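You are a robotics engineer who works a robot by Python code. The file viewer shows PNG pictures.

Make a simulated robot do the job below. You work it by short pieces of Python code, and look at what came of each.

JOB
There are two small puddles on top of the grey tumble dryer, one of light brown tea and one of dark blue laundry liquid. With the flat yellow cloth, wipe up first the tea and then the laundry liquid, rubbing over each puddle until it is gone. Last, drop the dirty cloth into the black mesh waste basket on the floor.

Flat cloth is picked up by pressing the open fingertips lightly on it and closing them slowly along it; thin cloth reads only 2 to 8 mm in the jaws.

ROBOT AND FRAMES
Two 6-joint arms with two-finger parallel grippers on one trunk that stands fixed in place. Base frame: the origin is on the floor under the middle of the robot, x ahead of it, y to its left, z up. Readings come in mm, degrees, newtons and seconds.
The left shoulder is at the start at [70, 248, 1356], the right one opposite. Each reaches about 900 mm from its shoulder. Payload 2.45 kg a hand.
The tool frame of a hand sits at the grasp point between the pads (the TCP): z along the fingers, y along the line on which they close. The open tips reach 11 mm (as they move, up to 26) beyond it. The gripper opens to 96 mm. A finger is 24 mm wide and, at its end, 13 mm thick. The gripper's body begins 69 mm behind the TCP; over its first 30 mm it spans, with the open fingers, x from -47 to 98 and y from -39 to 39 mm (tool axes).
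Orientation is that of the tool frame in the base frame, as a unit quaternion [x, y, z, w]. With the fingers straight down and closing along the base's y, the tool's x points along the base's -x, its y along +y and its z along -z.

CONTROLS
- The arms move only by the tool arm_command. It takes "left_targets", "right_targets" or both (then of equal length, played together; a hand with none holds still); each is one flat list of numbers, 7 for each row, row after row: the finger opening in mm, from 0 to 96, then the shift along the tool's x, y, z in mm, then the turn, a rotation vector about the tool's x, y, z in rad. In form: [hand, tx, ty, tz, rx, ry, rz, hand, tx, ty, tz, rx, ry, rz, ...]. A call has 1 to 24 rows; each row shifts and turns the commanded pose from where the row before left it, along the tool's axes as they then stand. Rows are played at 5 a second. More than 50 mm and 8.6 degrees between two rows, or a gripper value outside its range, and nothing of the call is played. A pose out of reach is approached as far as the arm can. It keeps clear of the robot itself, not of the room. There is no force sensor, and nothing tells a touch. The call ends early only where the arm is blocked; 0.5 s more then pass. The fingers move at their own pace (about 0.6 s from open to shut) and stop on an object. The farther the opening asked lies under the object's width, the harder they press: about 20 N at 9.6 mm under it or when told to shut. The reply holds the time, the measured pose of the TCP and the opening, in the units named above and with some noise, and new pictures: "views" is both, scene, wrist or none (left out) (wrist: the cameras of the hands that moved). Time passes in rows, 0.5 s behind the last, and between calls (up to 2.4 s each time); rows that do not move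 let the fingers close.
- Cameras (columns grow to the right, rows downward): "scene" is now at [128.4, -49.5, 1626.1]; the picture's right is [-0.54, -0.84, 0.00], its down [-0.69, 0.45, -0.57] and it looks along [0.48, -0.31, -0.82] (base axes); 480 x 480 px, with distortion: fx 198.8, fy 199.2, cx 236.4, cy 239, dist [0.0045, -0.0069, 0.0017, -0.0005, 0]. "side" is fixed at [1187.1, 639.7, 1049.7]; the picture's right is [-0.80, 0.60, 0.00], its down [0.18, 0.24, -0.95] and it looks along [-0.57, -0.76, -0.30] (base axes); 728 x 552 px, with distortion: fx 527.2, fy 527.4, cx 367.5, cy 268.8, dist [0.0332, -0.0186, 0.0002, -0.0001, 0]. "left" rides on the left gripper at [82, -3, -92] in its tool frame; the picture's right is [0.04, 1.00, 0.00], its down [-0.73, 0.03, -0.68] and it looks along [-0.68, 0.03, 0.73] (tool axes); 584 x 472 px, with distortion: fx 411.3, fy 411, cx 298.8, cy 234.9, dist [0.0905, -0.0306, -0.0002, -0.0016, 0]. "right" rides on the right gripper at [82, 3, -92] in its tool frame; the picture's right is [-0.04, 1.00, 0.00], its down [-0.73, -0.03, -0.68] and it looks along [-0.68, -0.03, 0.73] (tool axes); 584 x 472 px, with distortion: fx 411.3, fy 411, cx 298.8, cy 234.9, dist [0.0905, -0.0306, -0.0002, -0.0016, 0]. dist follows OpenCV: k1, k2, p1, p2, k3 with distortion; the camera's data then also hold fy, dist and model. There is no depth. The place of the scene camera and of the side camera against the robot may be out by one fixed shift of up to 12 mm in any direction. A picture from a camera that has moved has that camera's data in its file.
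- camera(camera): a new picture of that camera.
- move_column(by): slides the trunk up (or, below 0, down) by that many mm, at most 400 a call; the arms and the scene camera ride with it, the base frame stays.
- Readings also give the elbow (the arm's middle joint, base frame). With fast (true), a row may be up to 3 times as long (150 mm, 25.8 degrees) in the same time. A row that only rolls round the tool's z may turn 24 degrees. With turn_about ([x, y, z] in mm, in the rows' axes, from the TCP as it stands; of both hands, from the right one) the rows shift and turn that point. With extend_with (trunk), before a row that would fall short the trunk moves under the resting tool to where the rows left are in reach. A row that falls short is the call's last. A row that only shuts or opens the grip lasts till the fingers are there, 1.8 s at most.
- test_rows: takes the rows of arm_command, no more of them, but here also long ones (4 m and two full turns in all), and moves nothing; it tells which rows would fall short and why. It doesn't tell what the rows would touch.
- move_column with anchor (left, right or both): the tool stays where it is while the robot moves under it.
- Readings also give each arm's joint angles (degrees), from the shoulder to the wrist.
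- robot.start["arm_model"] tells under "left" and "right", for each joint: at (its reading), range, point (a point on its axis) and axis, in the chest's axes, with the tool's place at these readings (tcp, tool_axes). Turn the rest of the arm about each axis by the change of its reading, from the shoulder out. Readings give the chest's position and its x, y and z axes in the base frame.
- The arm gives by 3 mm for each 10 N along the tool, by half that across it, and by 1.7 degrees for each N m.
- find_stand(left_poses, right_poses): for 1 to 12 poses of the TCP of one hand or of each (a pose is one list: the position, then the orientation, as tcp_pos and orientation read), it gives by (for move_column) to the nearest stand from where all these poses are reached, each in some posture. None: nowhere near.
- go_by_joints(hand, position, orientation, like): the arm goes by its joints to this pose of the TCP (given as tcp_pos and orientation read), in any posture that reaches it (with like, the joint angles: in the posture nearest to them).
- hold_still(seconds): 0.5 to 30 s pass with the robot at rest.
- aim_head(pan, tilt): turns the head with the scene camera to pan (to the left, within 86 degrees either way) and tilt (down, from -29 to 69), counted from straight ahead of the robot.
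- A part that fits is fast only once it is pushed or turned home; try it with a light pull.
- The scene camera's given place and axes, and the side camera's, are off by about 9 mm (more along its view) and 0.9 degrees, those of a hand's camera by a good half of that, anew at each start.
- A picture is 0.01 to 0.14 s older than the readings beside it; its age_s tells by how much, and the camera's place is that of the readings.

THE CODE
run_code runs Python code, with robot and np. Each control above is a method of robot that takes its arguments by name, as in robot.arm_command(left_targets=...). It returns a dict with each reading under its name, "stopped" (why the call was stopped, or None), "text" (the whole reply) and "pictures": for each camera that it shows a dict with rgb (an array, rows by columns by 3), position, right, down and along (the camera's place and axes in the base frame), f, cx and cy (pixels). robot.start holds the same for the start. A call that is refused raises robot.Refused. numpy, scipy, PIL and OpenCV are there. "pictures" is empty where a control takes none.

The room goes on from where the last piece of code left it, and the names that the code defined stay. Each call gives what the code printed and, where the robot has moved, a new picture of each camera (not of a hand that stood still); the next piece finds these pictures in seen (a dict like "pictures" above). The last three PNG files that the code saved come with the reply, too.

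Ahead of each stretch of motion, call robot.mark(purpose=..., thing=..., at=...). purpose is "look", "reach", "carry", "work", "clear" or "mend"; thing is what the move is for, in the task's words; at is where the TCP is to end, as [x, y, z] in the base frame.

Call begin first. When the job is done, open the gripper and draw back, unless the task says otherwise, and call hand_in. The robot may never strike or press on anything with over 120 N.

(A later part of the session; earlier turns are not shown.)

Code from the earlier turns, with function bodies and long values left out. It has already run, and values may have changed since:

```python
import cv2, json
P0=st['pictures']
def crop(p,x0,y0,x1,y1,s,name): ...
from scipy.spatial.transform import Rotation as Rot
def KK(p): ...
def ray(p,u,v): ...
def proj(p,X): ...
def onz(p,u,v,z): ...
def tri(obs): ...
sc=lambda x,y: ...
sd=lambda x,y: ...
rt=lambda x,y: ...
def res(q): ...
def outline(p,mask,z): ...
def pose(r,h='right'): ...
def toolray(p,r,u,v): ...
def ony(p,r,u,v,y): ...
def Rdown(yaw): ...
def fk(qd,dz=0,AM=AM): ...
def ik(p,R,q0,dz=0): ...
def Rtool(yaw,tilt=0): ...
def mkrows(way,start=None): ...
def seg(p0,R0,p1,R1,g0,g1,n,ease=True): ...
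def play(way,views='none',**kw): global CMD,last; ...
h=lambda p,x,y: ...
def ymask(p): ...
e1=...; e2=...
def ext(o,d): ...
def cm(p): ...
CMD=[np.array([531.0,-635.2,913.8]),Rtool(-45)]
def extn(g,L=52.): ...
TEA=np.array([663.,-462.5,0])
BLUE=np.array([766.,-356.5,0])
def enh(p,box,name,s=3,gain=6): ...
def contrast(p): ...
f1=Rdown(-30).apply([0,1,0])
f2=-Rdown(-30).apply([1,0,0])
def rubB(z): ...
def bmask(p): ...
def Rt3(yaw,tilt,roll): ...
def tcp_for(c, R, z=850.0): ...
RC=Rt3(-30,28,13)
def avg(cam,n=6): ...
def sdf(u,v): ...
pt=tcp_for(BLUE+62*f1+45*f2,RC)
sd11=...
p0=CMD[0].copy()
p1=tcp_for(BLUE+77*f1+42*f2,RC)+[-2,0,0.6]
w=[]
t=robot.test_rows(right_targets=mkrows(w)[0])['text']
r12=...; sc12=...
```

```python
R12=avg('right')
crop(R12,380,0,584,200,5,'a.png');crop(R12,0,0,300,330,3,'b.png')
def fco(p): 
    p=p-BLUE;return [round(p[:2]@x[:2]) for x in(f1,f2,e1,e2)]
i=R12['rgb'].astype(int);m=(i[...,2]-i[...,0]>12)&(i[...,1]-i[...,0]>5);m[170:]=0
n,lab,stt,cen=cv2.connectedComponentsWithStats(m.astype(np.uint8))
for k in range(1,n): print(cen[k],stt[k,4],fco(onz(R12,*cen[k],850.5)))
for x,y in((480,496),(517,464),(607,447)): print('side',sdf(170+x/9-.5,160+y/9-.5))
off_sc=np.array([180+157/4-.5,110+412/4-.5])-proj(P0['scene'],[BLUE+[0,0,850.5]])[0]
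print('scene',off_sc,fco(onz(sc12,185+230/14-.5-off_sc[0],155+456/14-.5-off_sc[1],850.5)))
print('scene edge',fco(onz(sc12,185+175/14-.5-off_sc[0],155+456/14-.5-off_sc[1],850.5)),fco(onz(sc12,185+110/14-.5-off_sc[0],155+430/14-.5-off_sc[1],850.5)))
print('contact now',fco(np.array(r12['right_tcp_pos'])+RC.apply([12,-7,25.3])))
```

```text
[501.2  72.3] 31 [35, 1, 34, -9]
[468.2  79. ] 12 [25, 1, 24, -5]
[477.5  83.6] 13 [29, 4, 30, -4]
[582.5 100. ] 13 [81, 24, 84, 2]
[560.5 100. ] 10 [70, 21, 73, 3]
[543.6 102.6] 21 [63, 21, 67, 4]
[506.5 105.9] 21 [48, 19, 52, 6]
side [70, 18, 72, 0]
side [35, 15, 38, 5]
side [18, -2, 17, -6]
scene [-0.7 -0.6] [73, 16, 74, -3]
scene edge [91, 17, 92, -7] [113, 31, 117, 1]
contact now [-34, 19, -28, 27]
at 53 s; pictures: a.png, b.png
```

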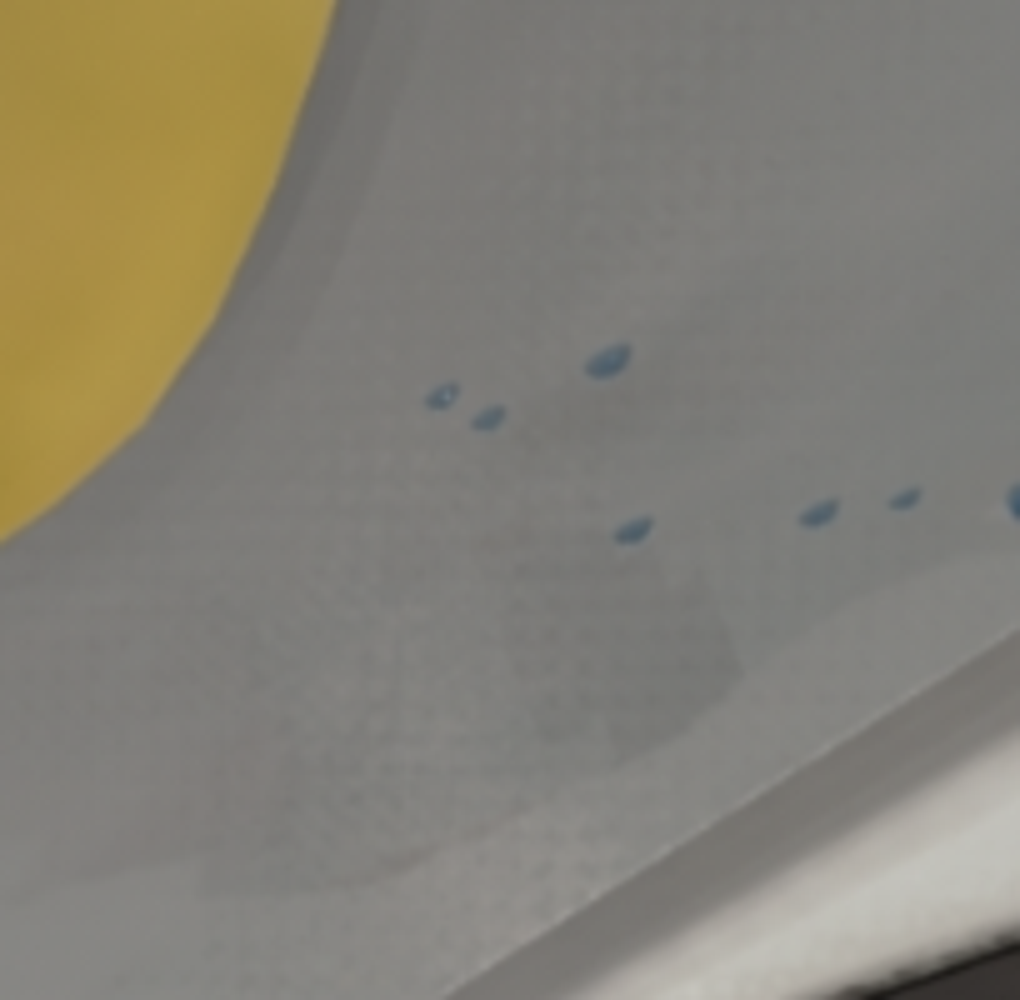

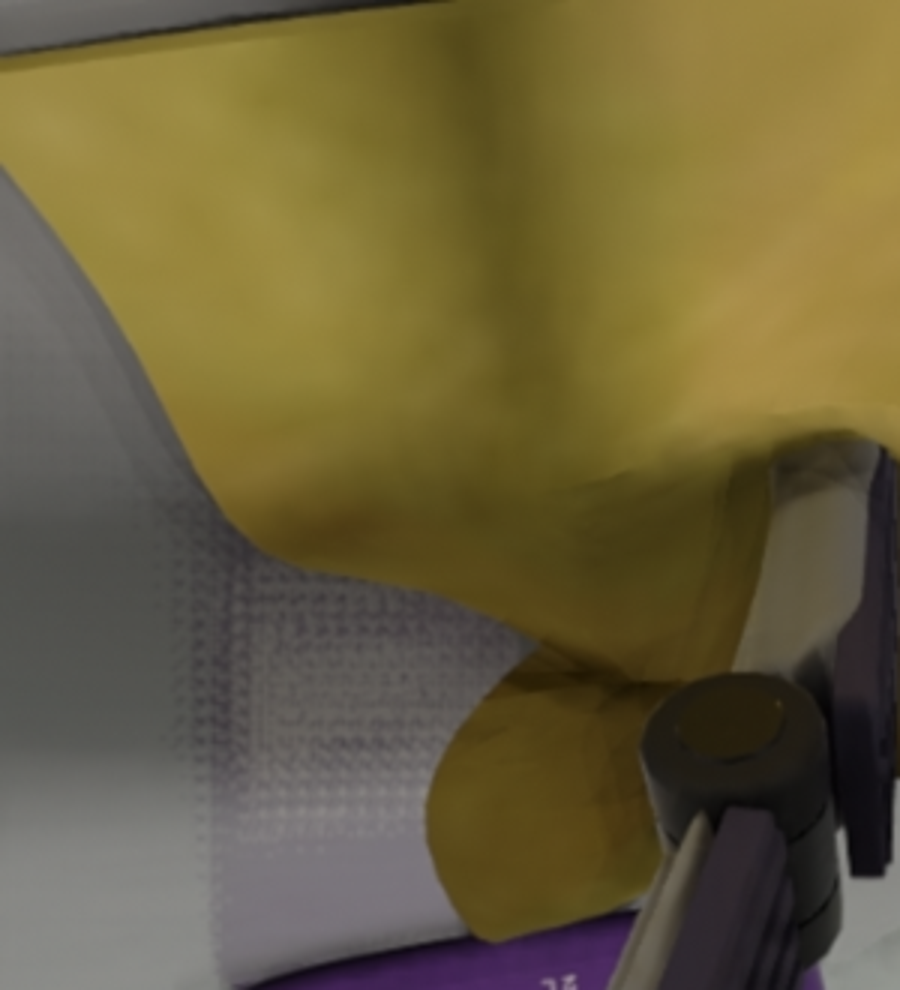

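```python
RD=Rt3(-30,25,8)
p0=CMD[0].copy();R0=CMD[1];rv=(R0.inv()*RD).as_rotvec()
pt=tcp_for(BLUE+74*f1+20*f2,RD)
w=[]
for s,z in((0,893),(.06,917),(.25,942),(.55,957),(.85,960),(1,957)):
    p=p0*(1-s)+pt*s;p[2]=z;w.append((0,p,R0*Rot.from_rotvec(rv*s)))
t=robot.test_rows(right_targets=mkrows(w)[0])['text'];print(t)
if 'every row' in t:
    robot.mark(purpose='mend',thing='last drops of laundry liquid',at=tcp_for(BLUE+87*f1+20*f2,RD).round().tolist())
    r13=play(w)
    sd13=avg('side');crop(sd13,170,160,310,235,9,'a.png')
    sc13=avg('scene');crop(sc13,185,155,275,215,12,'b.png')
```

```text
every row is in reach
t 54.5 stopped None cmd [ 821.9 -299.4  957. ] meas [ 823.  -298.5  953.8] err [ 1.1  0.9 -3.2] rot [-0.2  0.2 -0.1] gap 2.6 chest [5.7, 0.8, 1196.7]
at 56 s; pictures: scene, right, side, a.png, b.png
```

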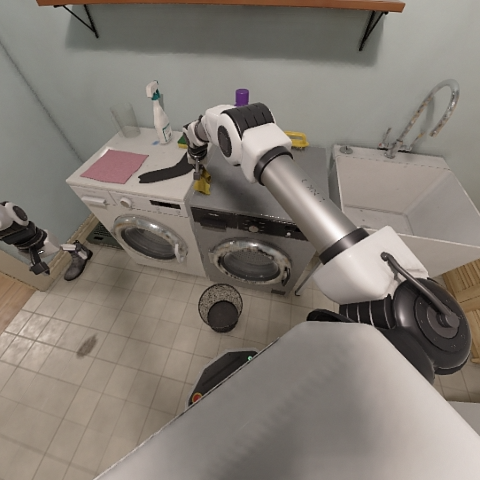

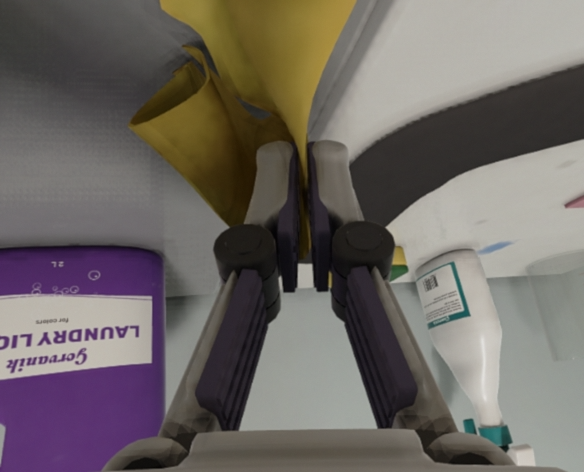

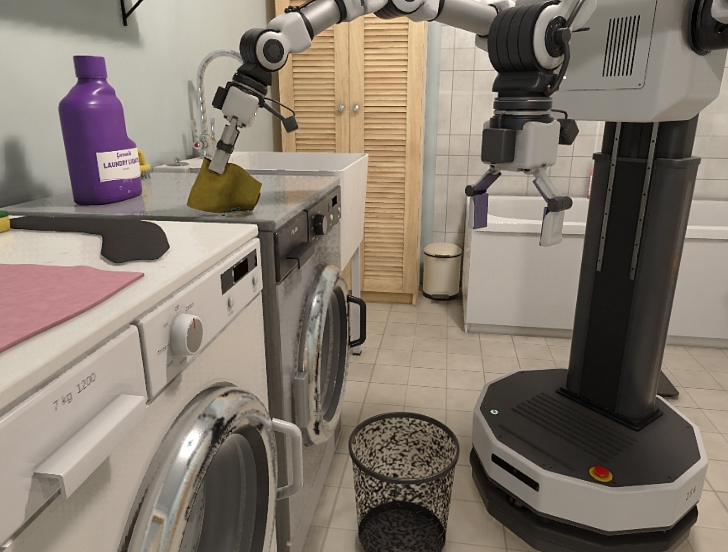

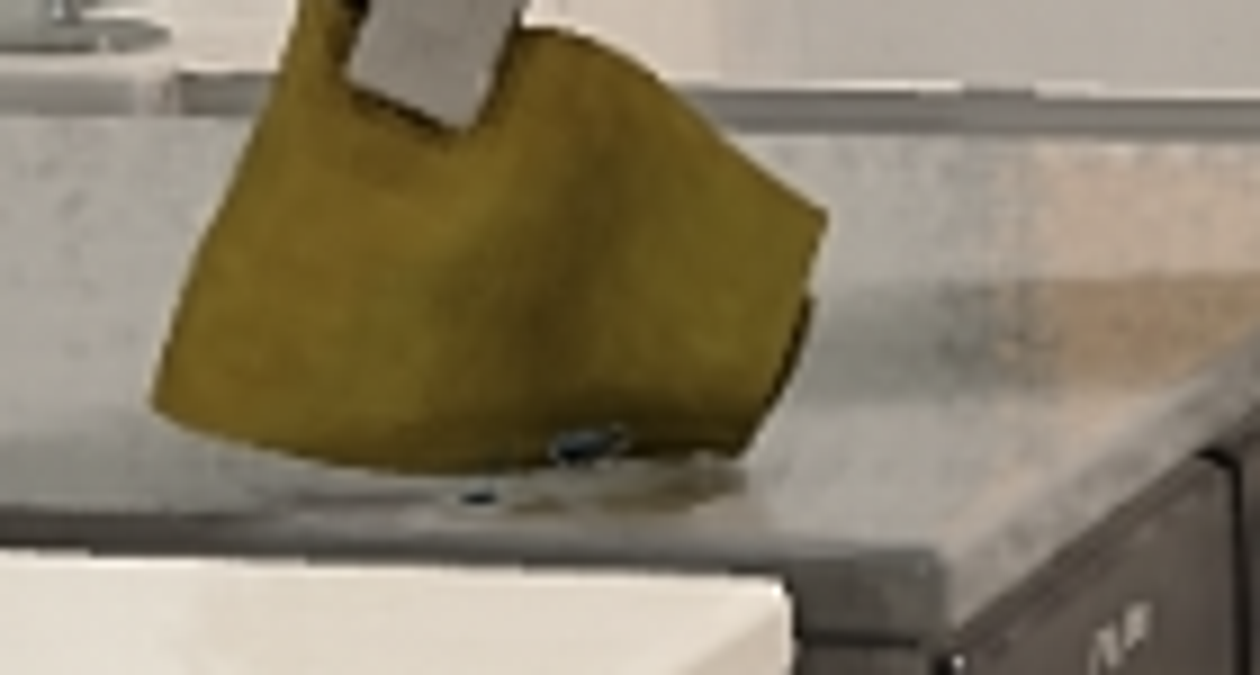

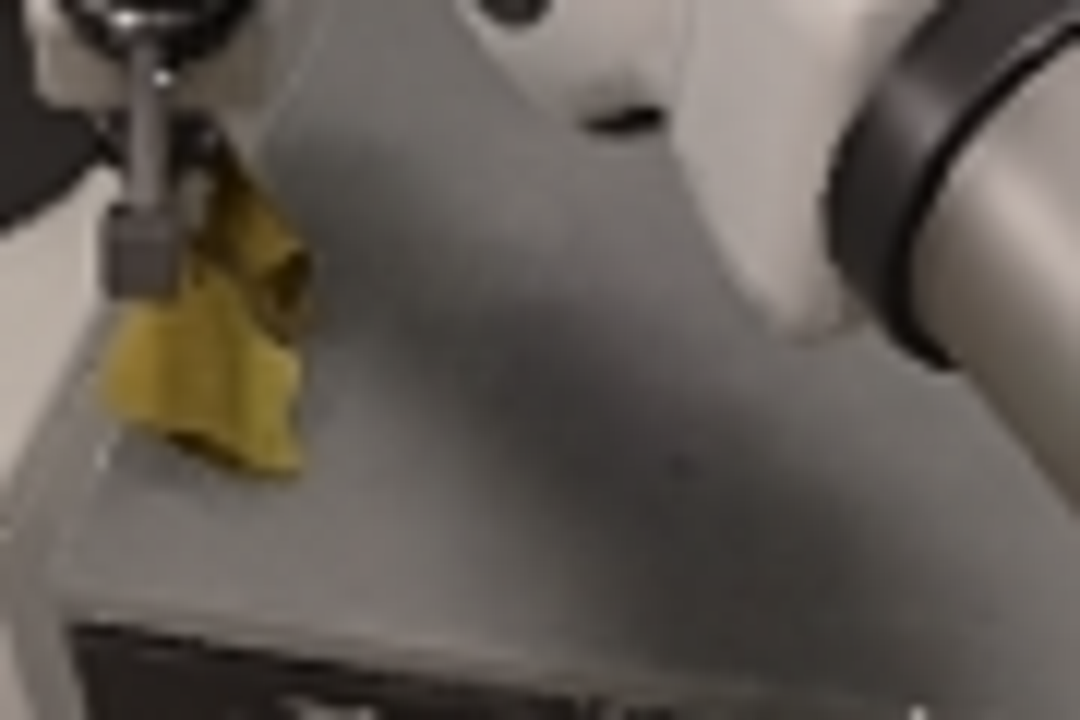

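```python
p0=CMD[0].copy();p1=tcp_for(BLUE+87*f1+21*f2,RD)+[-1,-1,-0.5];print(p1)
w=[]
for s,z in((.25,948),(.6,930),(.9,911),(1,895),(1,884),(1,p1[2])):
    p=p0*(1-s)+p1*s;p[2]=z;w.append((0,p,RD))
for a,b in((84,21),(79,20),(73,19),(66,18),(58,17),(50,15),(41,12),(32,9),(22,7),(11,6),(0,6),(-11,6),(-21,6),(-29,6),(-33,6)):
    w.append((0,p1+(a-87)*f1+(b-21)*f2-[0,0,(87-a)/100],RD))
t=robot.test_rows(right_targets=mkrows(w)[0])['text'];print(t)
if 'every row' in t:
    robot.mark(purpose='work',thing='wipe up the last drops of laundry liquid with the yellow cloth',at=w[-1][1].round().tolist())
    r14=play(w)
    sd14=avg('side');crop(sd14,170,160,310,235,9,'a.png')
    sc14=avg('scene');crop(sc14,185,155,255,215,14,'b.png')
    R14=avg('right');crop(R14,334,0,584,250,4,'c.png')
```

```text
[ 828.3 -289.6  879.1]
every row is in reach
t 61.0 stopped None cmd [ 755.3 -386.1  877.9] meas [ 757.9 -385.9  880.8] err [2.6 0.2 2.9] rot [-0.1 -0.2  0. ] gap 2.6 chest [5.3, -0.1, 1197.5]
at 62 s; pictures: scene, right, side, a.png, b.png, c.png
```

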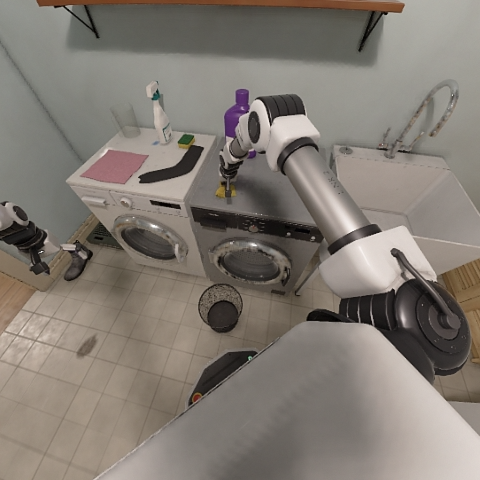

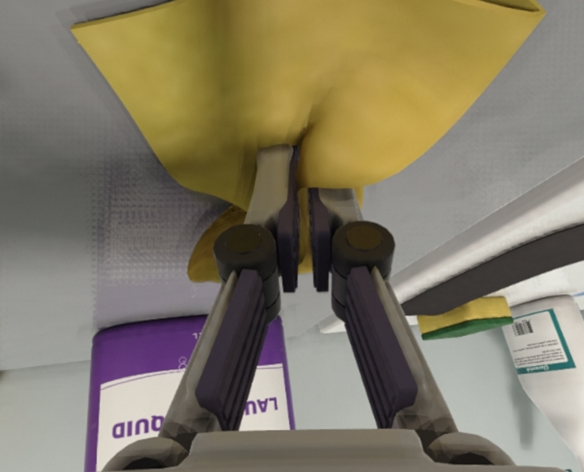

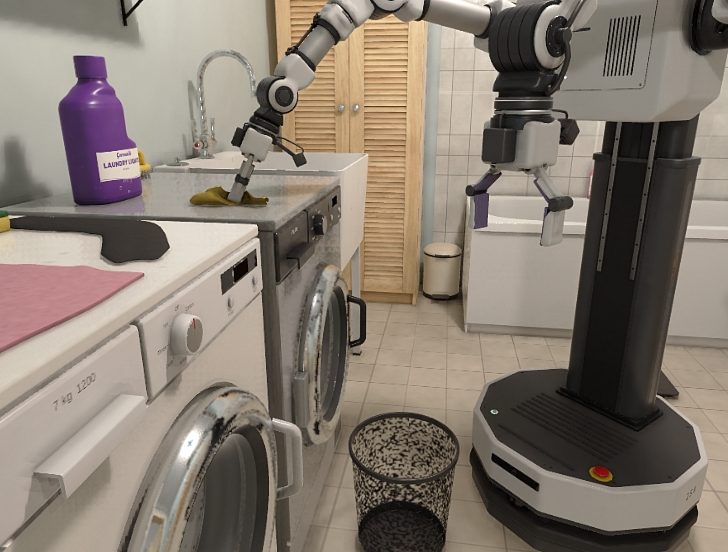

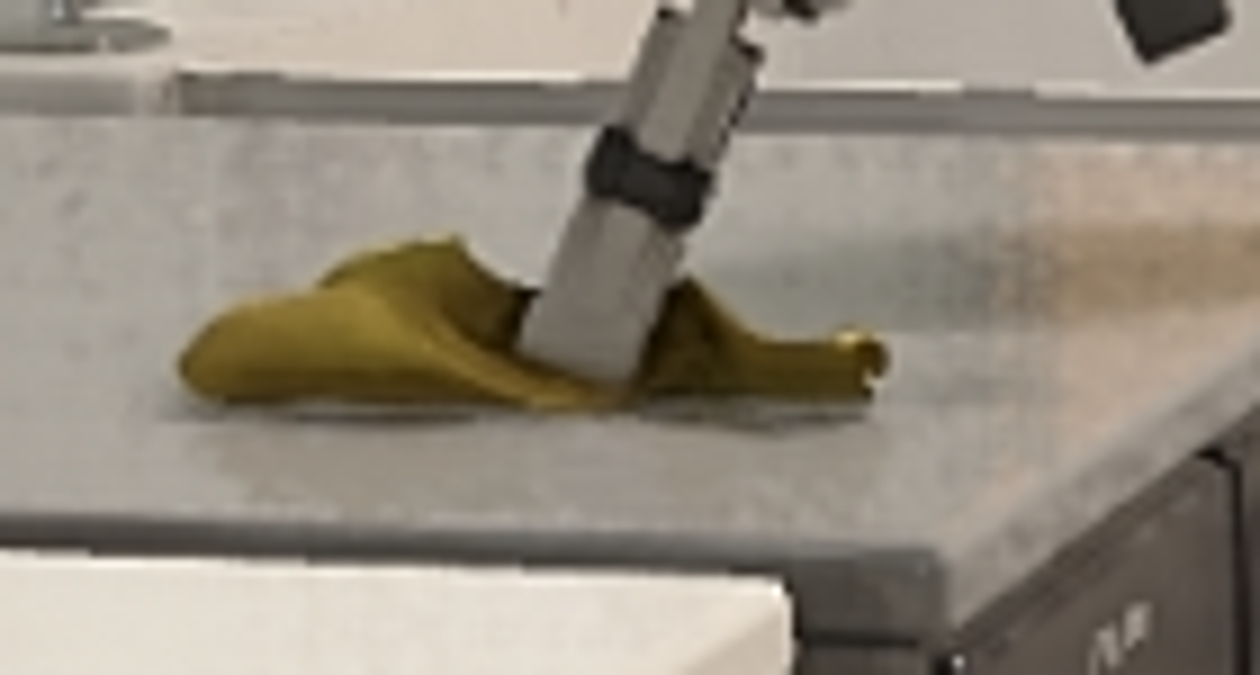

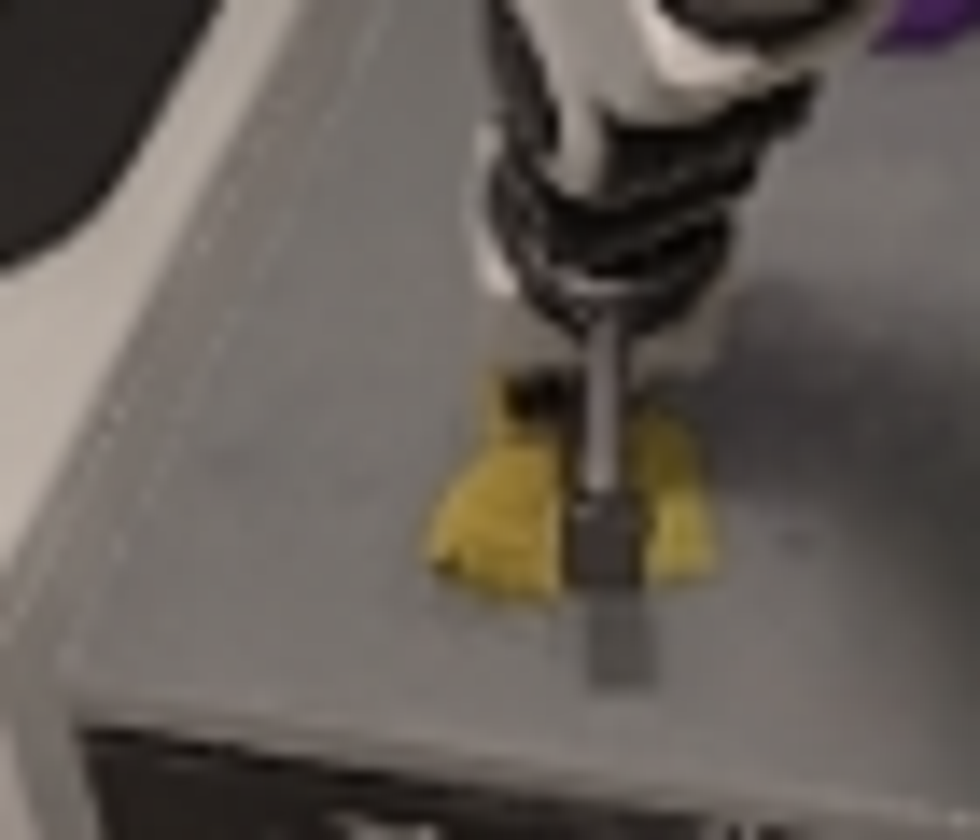

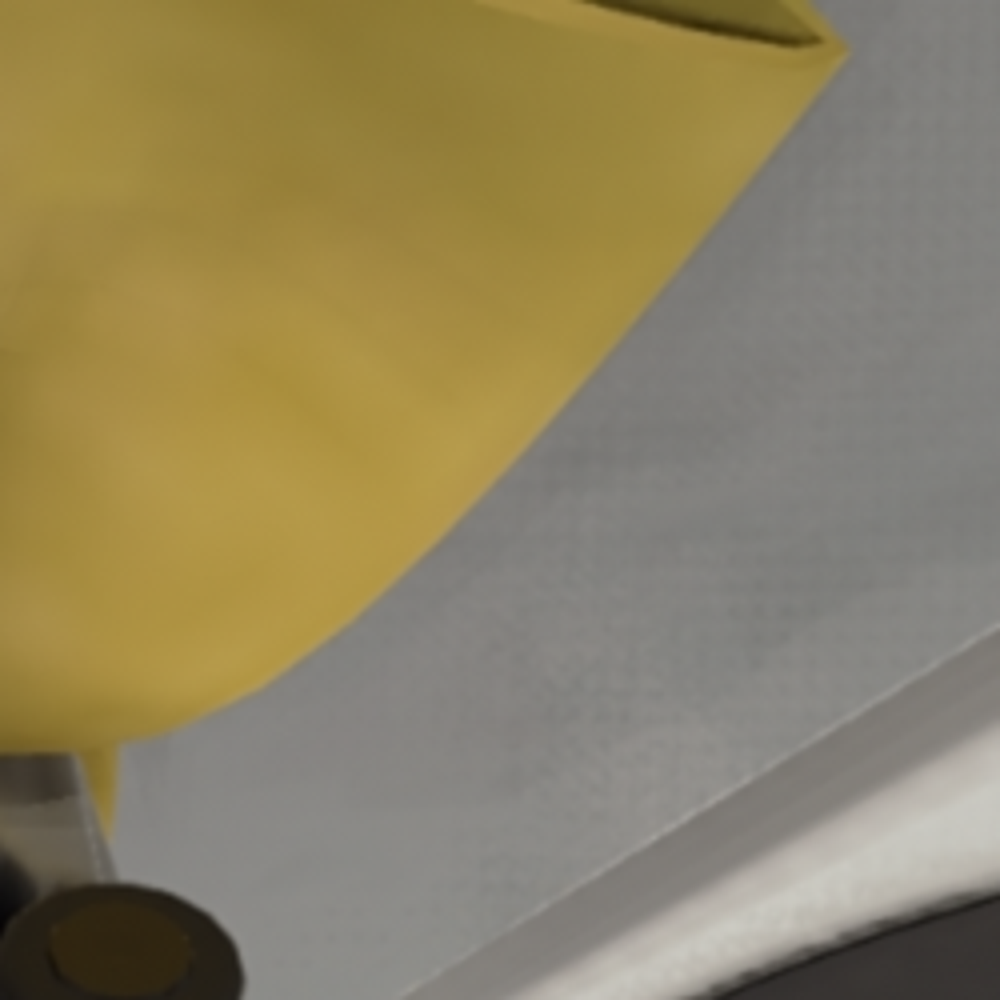

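```python
from scipy.interpolate import PchipInterpolator
p0=CMD[0].copy();R0=CMD[1];RE=Rtool(-30,0);rv=(R0.inv()*RE).as_rotvec()
ctrl=np.array([p0,p0+[-6,5,50],[715,-352,985],[640,-290,1000],[560,-225,970],[500,-178,880],[480,-162,780],[479,-161,700]])
d=np.r_[0,np.cumsum(np.linalg.norm(np.diff(ctrl,axis=0),axis=1))];sp=PchipInterpolator(d,ctrl)
n=18;w=[]
v=np.minimum(1,np.minimum(np.arange(1,n+1)/2.5,np.arange(n,0,-1)/3));ss=np.cumsum(v)/v.sum()
for s in ss: w.append((0,sp(s*d[-1]),R0*Rot.from_rotvec(rv*min(1,s/0.7))))
print(d[-1],max(np.linalg.norm(w[i+1][1]-w[i][1]) for i in range(n-1)))
q0=np.array(r14['right_joint angles'])
for g,p,R in w[::2]+w[-1:]:
    q0,e=ik(p,R,q0,-158);print(p,'front dist',round((p-[463,-509,0])@e2),q0,round(e,1),fk(q0,-158)[2][3])
t=robot.test_rows(right_targets=mkrows(w)[0])['text'];print(t)
if 'every row' in t:
    robot.mark(purpose='carry',thing='dirty cloth to the black mesh waste basket',at=[480,-161,400])
    r15=play(w)
    sd15=avg('side');crop(sd15,150,160,350,240,6,'a.png')
    sc15=avg('scene');crop(sc15,180,130,340,230,7,'b.png')
```

```text
630.2817436114937 41.41135225176791
[ 754.5 -385.4  894.2] front dist 119 [107.4  12.6   0.   61.8  -9.4 -20.2  23.6] 0.0 [ 428.1 -329.8 1277.8]
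[ 736.4 -370.1  960.8] front dist 95 [116.8  11.8   0.   67.8 -11.6 -27.8  26.3] 0.0 [ 411.2 -325.  1335.6]
[ 687.  -328.7  994.2] front dist 31 [125.9   8.6   0.   80.8 -13.  -28.9  31.7] 0.0 [ 388.  -304.5 1390.3]
[ 625.  -277.7  998.6] front dist -49 [132.3   3.1   0.   94.3  -9.1 -26.5  34.4] 0.0 [ 367.5 -268.4 1426.8]
[ 566.4 -230.1  974.1] front dist -124 [133.8  -4.1   0.  104.4   2.4 -22.4  30.5] 0.0 [ 360.8 -221.2 1434.6]
[ 520.5 -194.   924.2] front dist -182 [129.9 -10.7   0.  109.4  18.9 -18.5  20.4] 0.0 [ 372.2 -178.3 1410.3]
[ 492.5 -172.   855. ] front dist -217 [121.1 -14.6   0.  109.3  34.4 -13.3   8.8] 0.0 [ 396.4 -153.6 1358.6]
[ 480.  -162.   777.8] front dist -233 [109.8 -15.3   0.  104.8  49.8  -6.7  -5.2] 0.0 [ 420.4 -148.9 1291.1]
[ 479.  -161.   713.1] front dist -235 [ 99.8 -13.7   0.   97.2  45.1  -3.3  -1.6] 0.0 [ 433.9 -159.1 1229.1]
[ 479. -161.  700.] front dist -235 [ 97.8 -13.4   0.   95.4  39.8  -2.8   3.5] 0.0 [ 435.4 -161.4 1216.2]
every row is in reach
t 66.0 stopped None cmd [ 479. -161.  700.] meas [ 481.3 -162.7  697.8] err [ 2.3 -1.7 -2.2] rot [0.3 0.1 0.1] gap 2.6 chest [5.9, 0.6, 1198.0]
at 68 s; pictures: scene, right, side, a.png, b.png
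```

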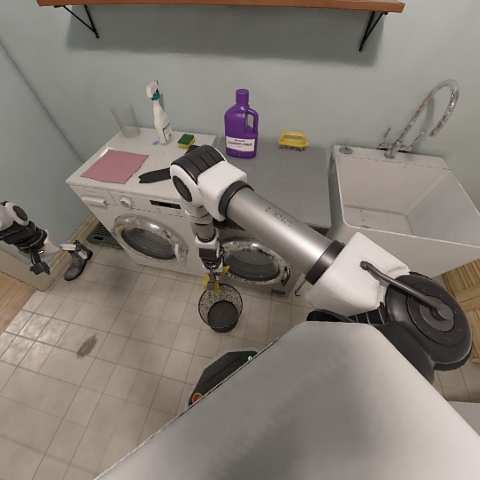

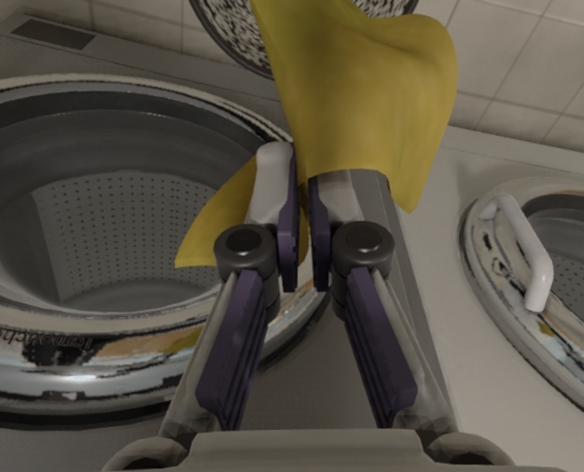

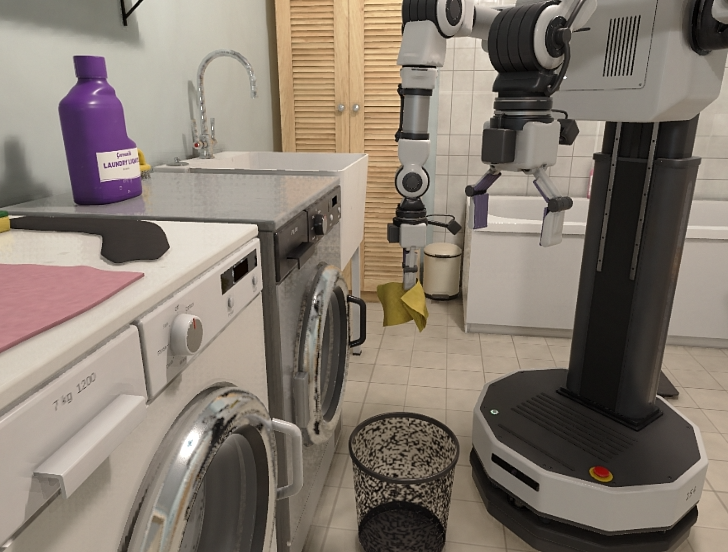

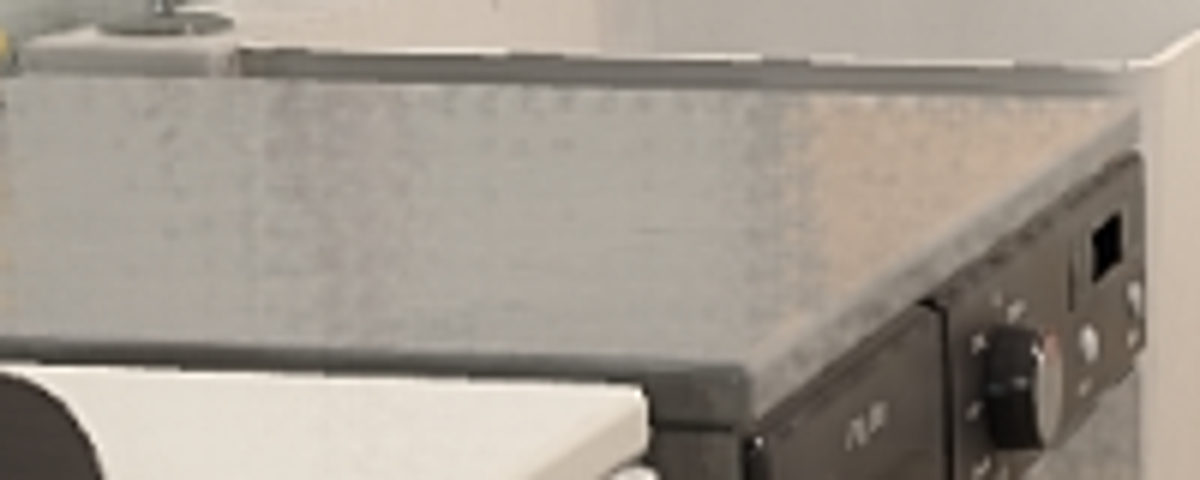

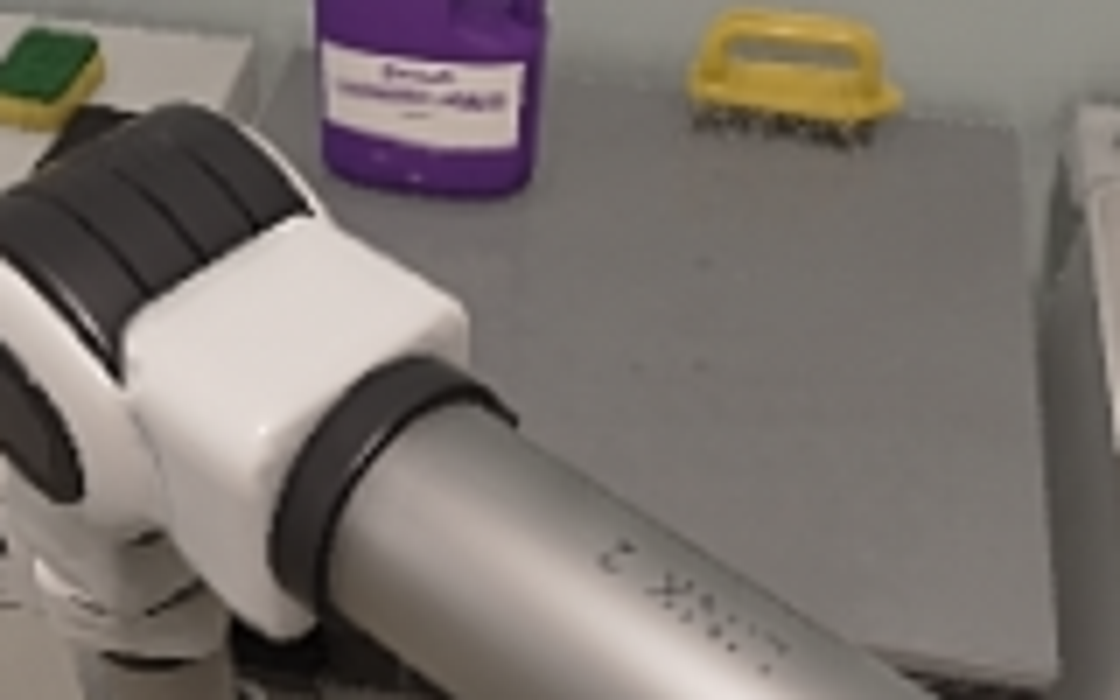

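```python
robot.mark(purpose='carry',thing='dirty cloth into the black mesh waste basket',at=[481,-163,378])
r16=robot.move_column(by=-320)
print(r16['text'])
sd16=avg('side',2);crop(sd16,320,330,500,552,4,'a.png')
```

```text
time_s: 72.1
left_tcp_pos: [679.1, 248.6, 589.6]
left_orientation: [0.0, 1.0, 0.0, -0.001]
left_finger_gap: 96.1
left_joint angles: [112.3, 0.0, 0.0, 65.9, 0.0, -46.3, 0.0]
left_elbow: [427.3, 249.6, 993.3]
right_tcp_pos: [481.9, -161.1, 378.0]
right_orientation: [0.258, 0.966, 0.001, -0.001]
right_finger_gap: 2.6
right_joint angles: [97.8, -13.3, 0.0, 95.7, 47.9, -2.5, -4.8]
right_elbow: [437.9, -159.8, 895.0]
trunk travel left (down, up): [-360.0, 480.0]
chest position: [4.2, 0.3, 877.1]
chest axes: [[1.0, 0.0, -0.0048], [0.0, 1.0, -0.0004], [0.0048, 0.0004, 1.0]]
head pan, tilt: [-32.8, 55.0]
at 72 s; pictures: scene, right, left, side, a.png
```

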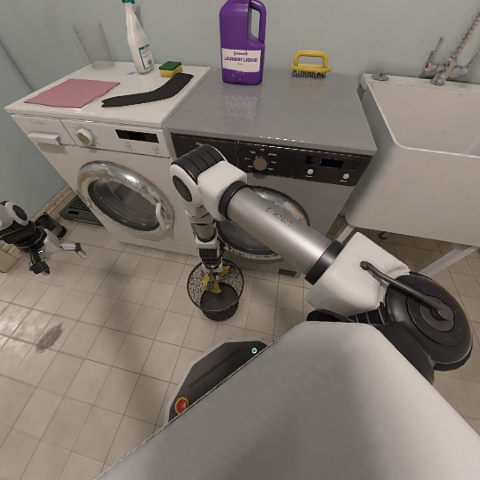

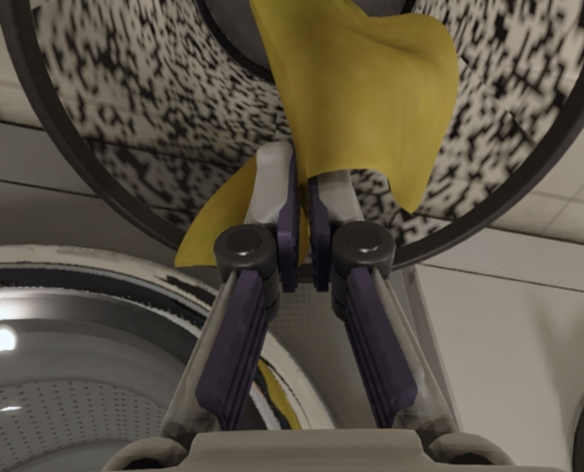

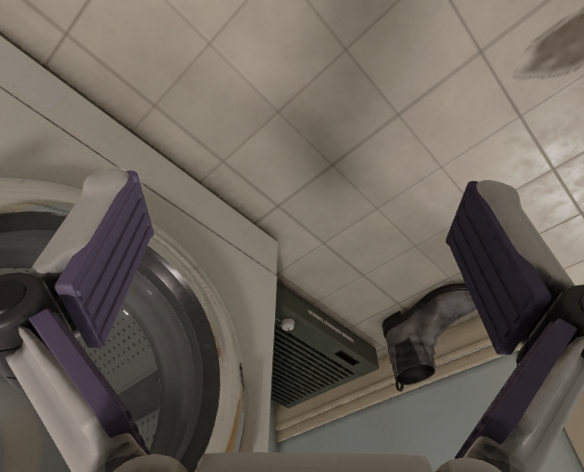

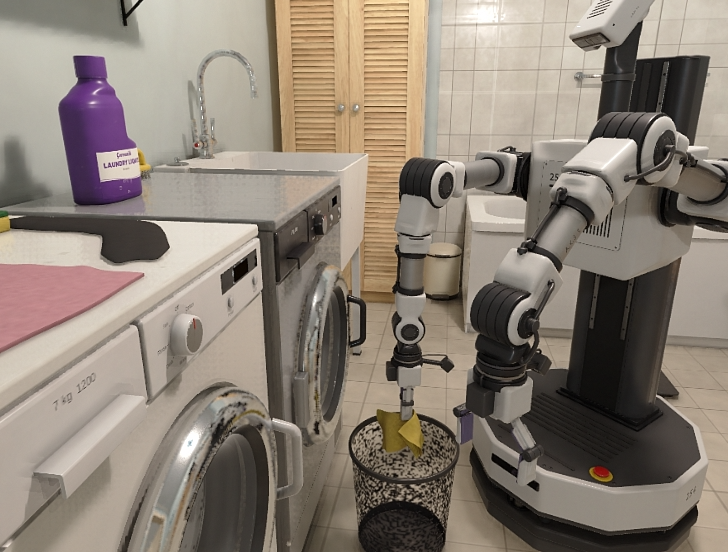

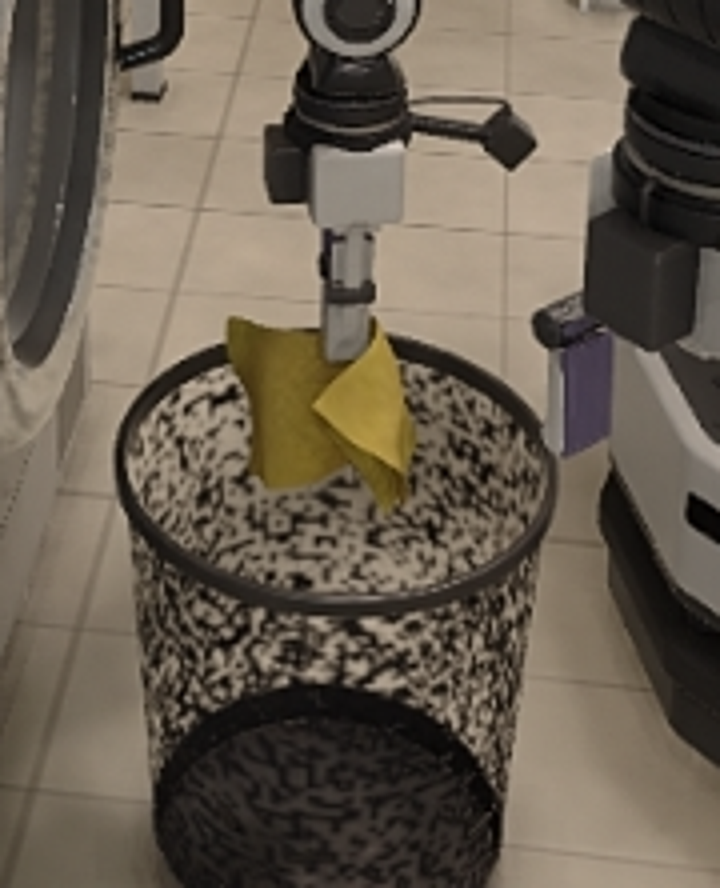

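```python
sc16=avg('scene',8);crop(sc16,160,65,380,155,6,'a.png')
print(proj(sc16,[TEA+[0,0,850],BLUE+[0,0,850]]))
enh(sc16,(165,90,300,145),'b.png',s=9,gain=5)
```

```text
[[254.8 117.8]
 [209.9 113.4]]
at 72 s; pictures: a.png, b.png
```

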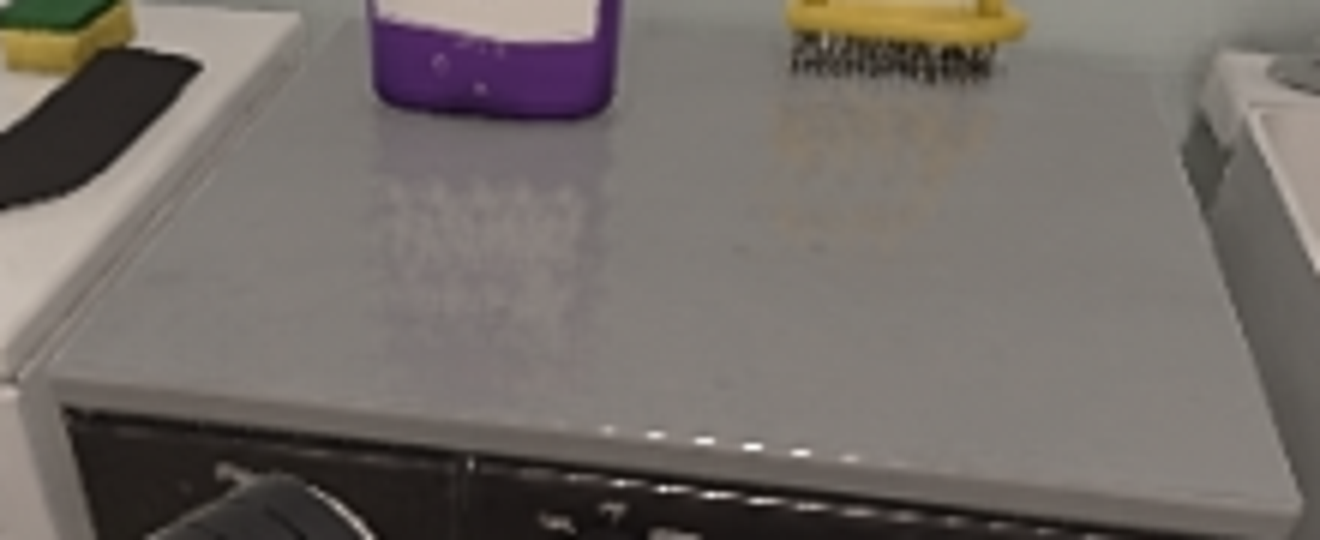

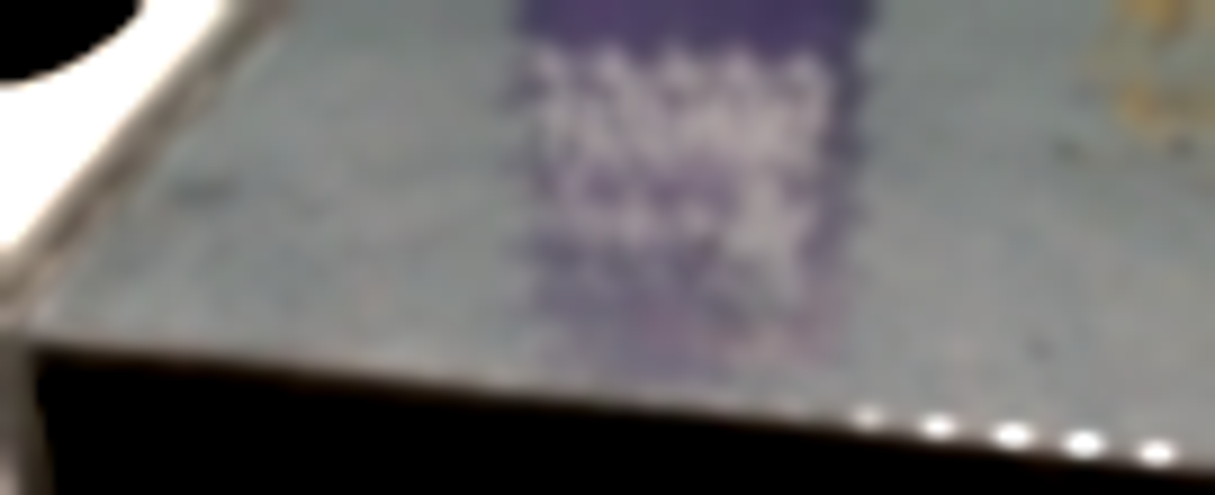

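```python
CMD=[np.array([480.,-161.,379.]),RE]
robot.mark(purpose='clear',thing='dirty cloth, dropped into the waste basket',at=[470,-158,520])
p0=CMD[0].copy()
w=[(96,p0,RE),(96,p0,RE)]+seg(p0,RE,p0+[-10,3,140],RE,96,96,5)
t=robot.test_rows(right_targets=mkrows(w)[0])['text'];print(t)
if 'every row' in t:
    r17=play(w)
    crop(avg('side',2),320,300,500,552,4,'a.png');crop(avg('scene',3),170,220,270,340,8,'b.png')
```

```text
every row is in reach
t 75.4 stopped None cmd [ 470. -158.  519.] meas [ 471.1 -159.3  515.1] err [ 1.1 -1.3 -3.9] rot [-0.1  0.1  0.1] gap 95.7 chest [4.1, 0.3, 877.0]
at 75 s; pictures: scene, right, side, a.png, b.png
```

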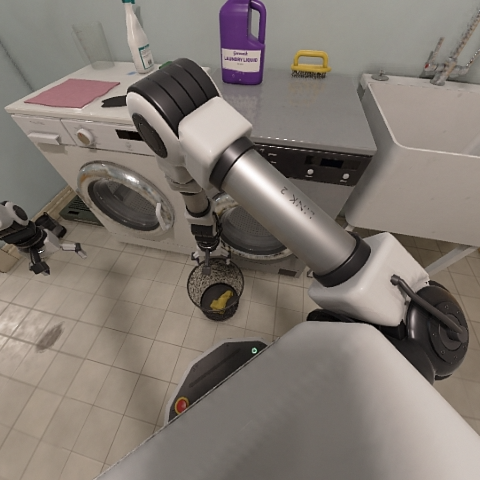

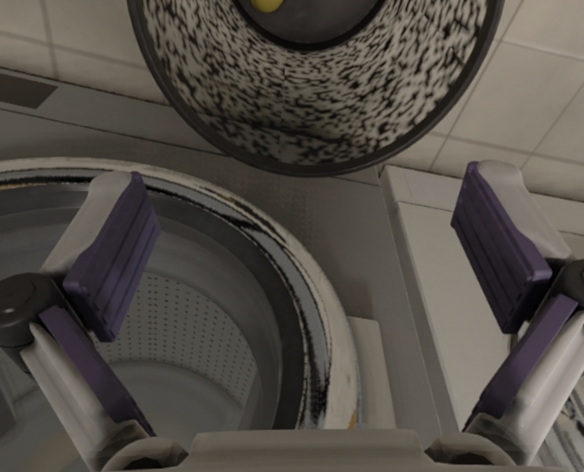

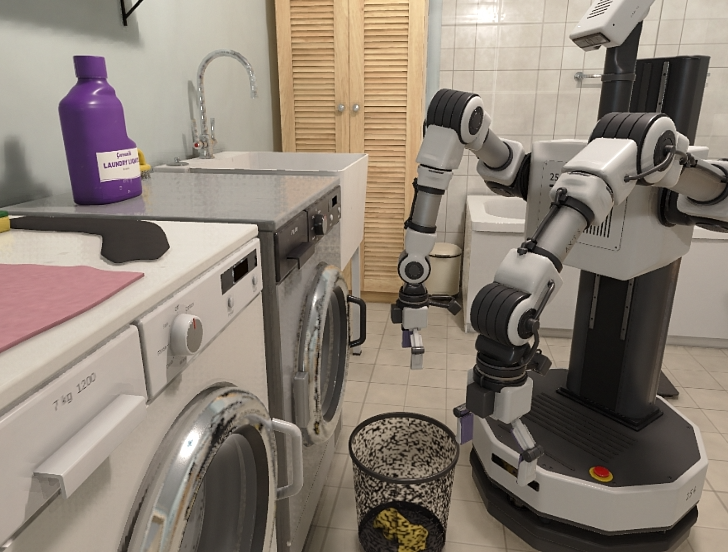

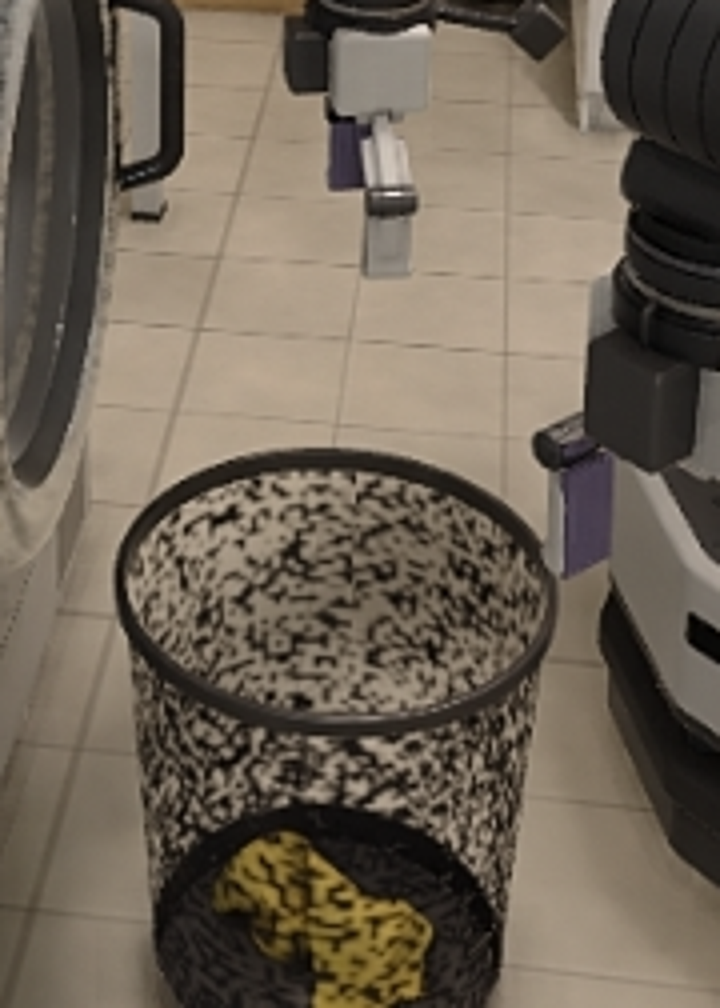

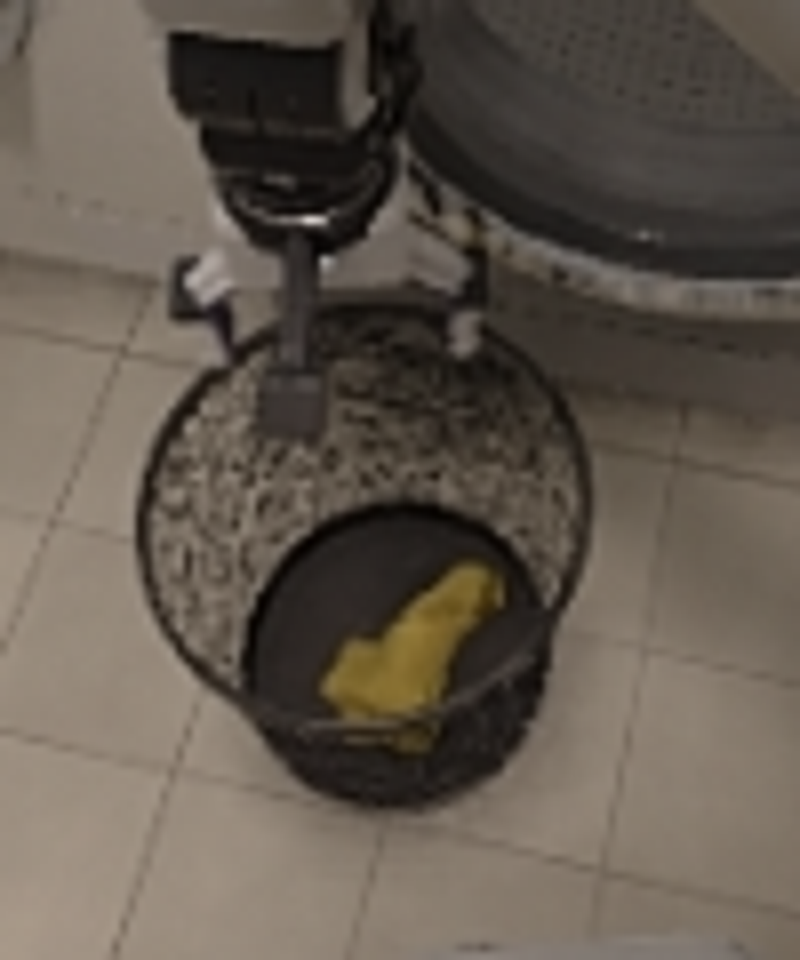

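Request:
hand_in()

```text
Handed in.
```

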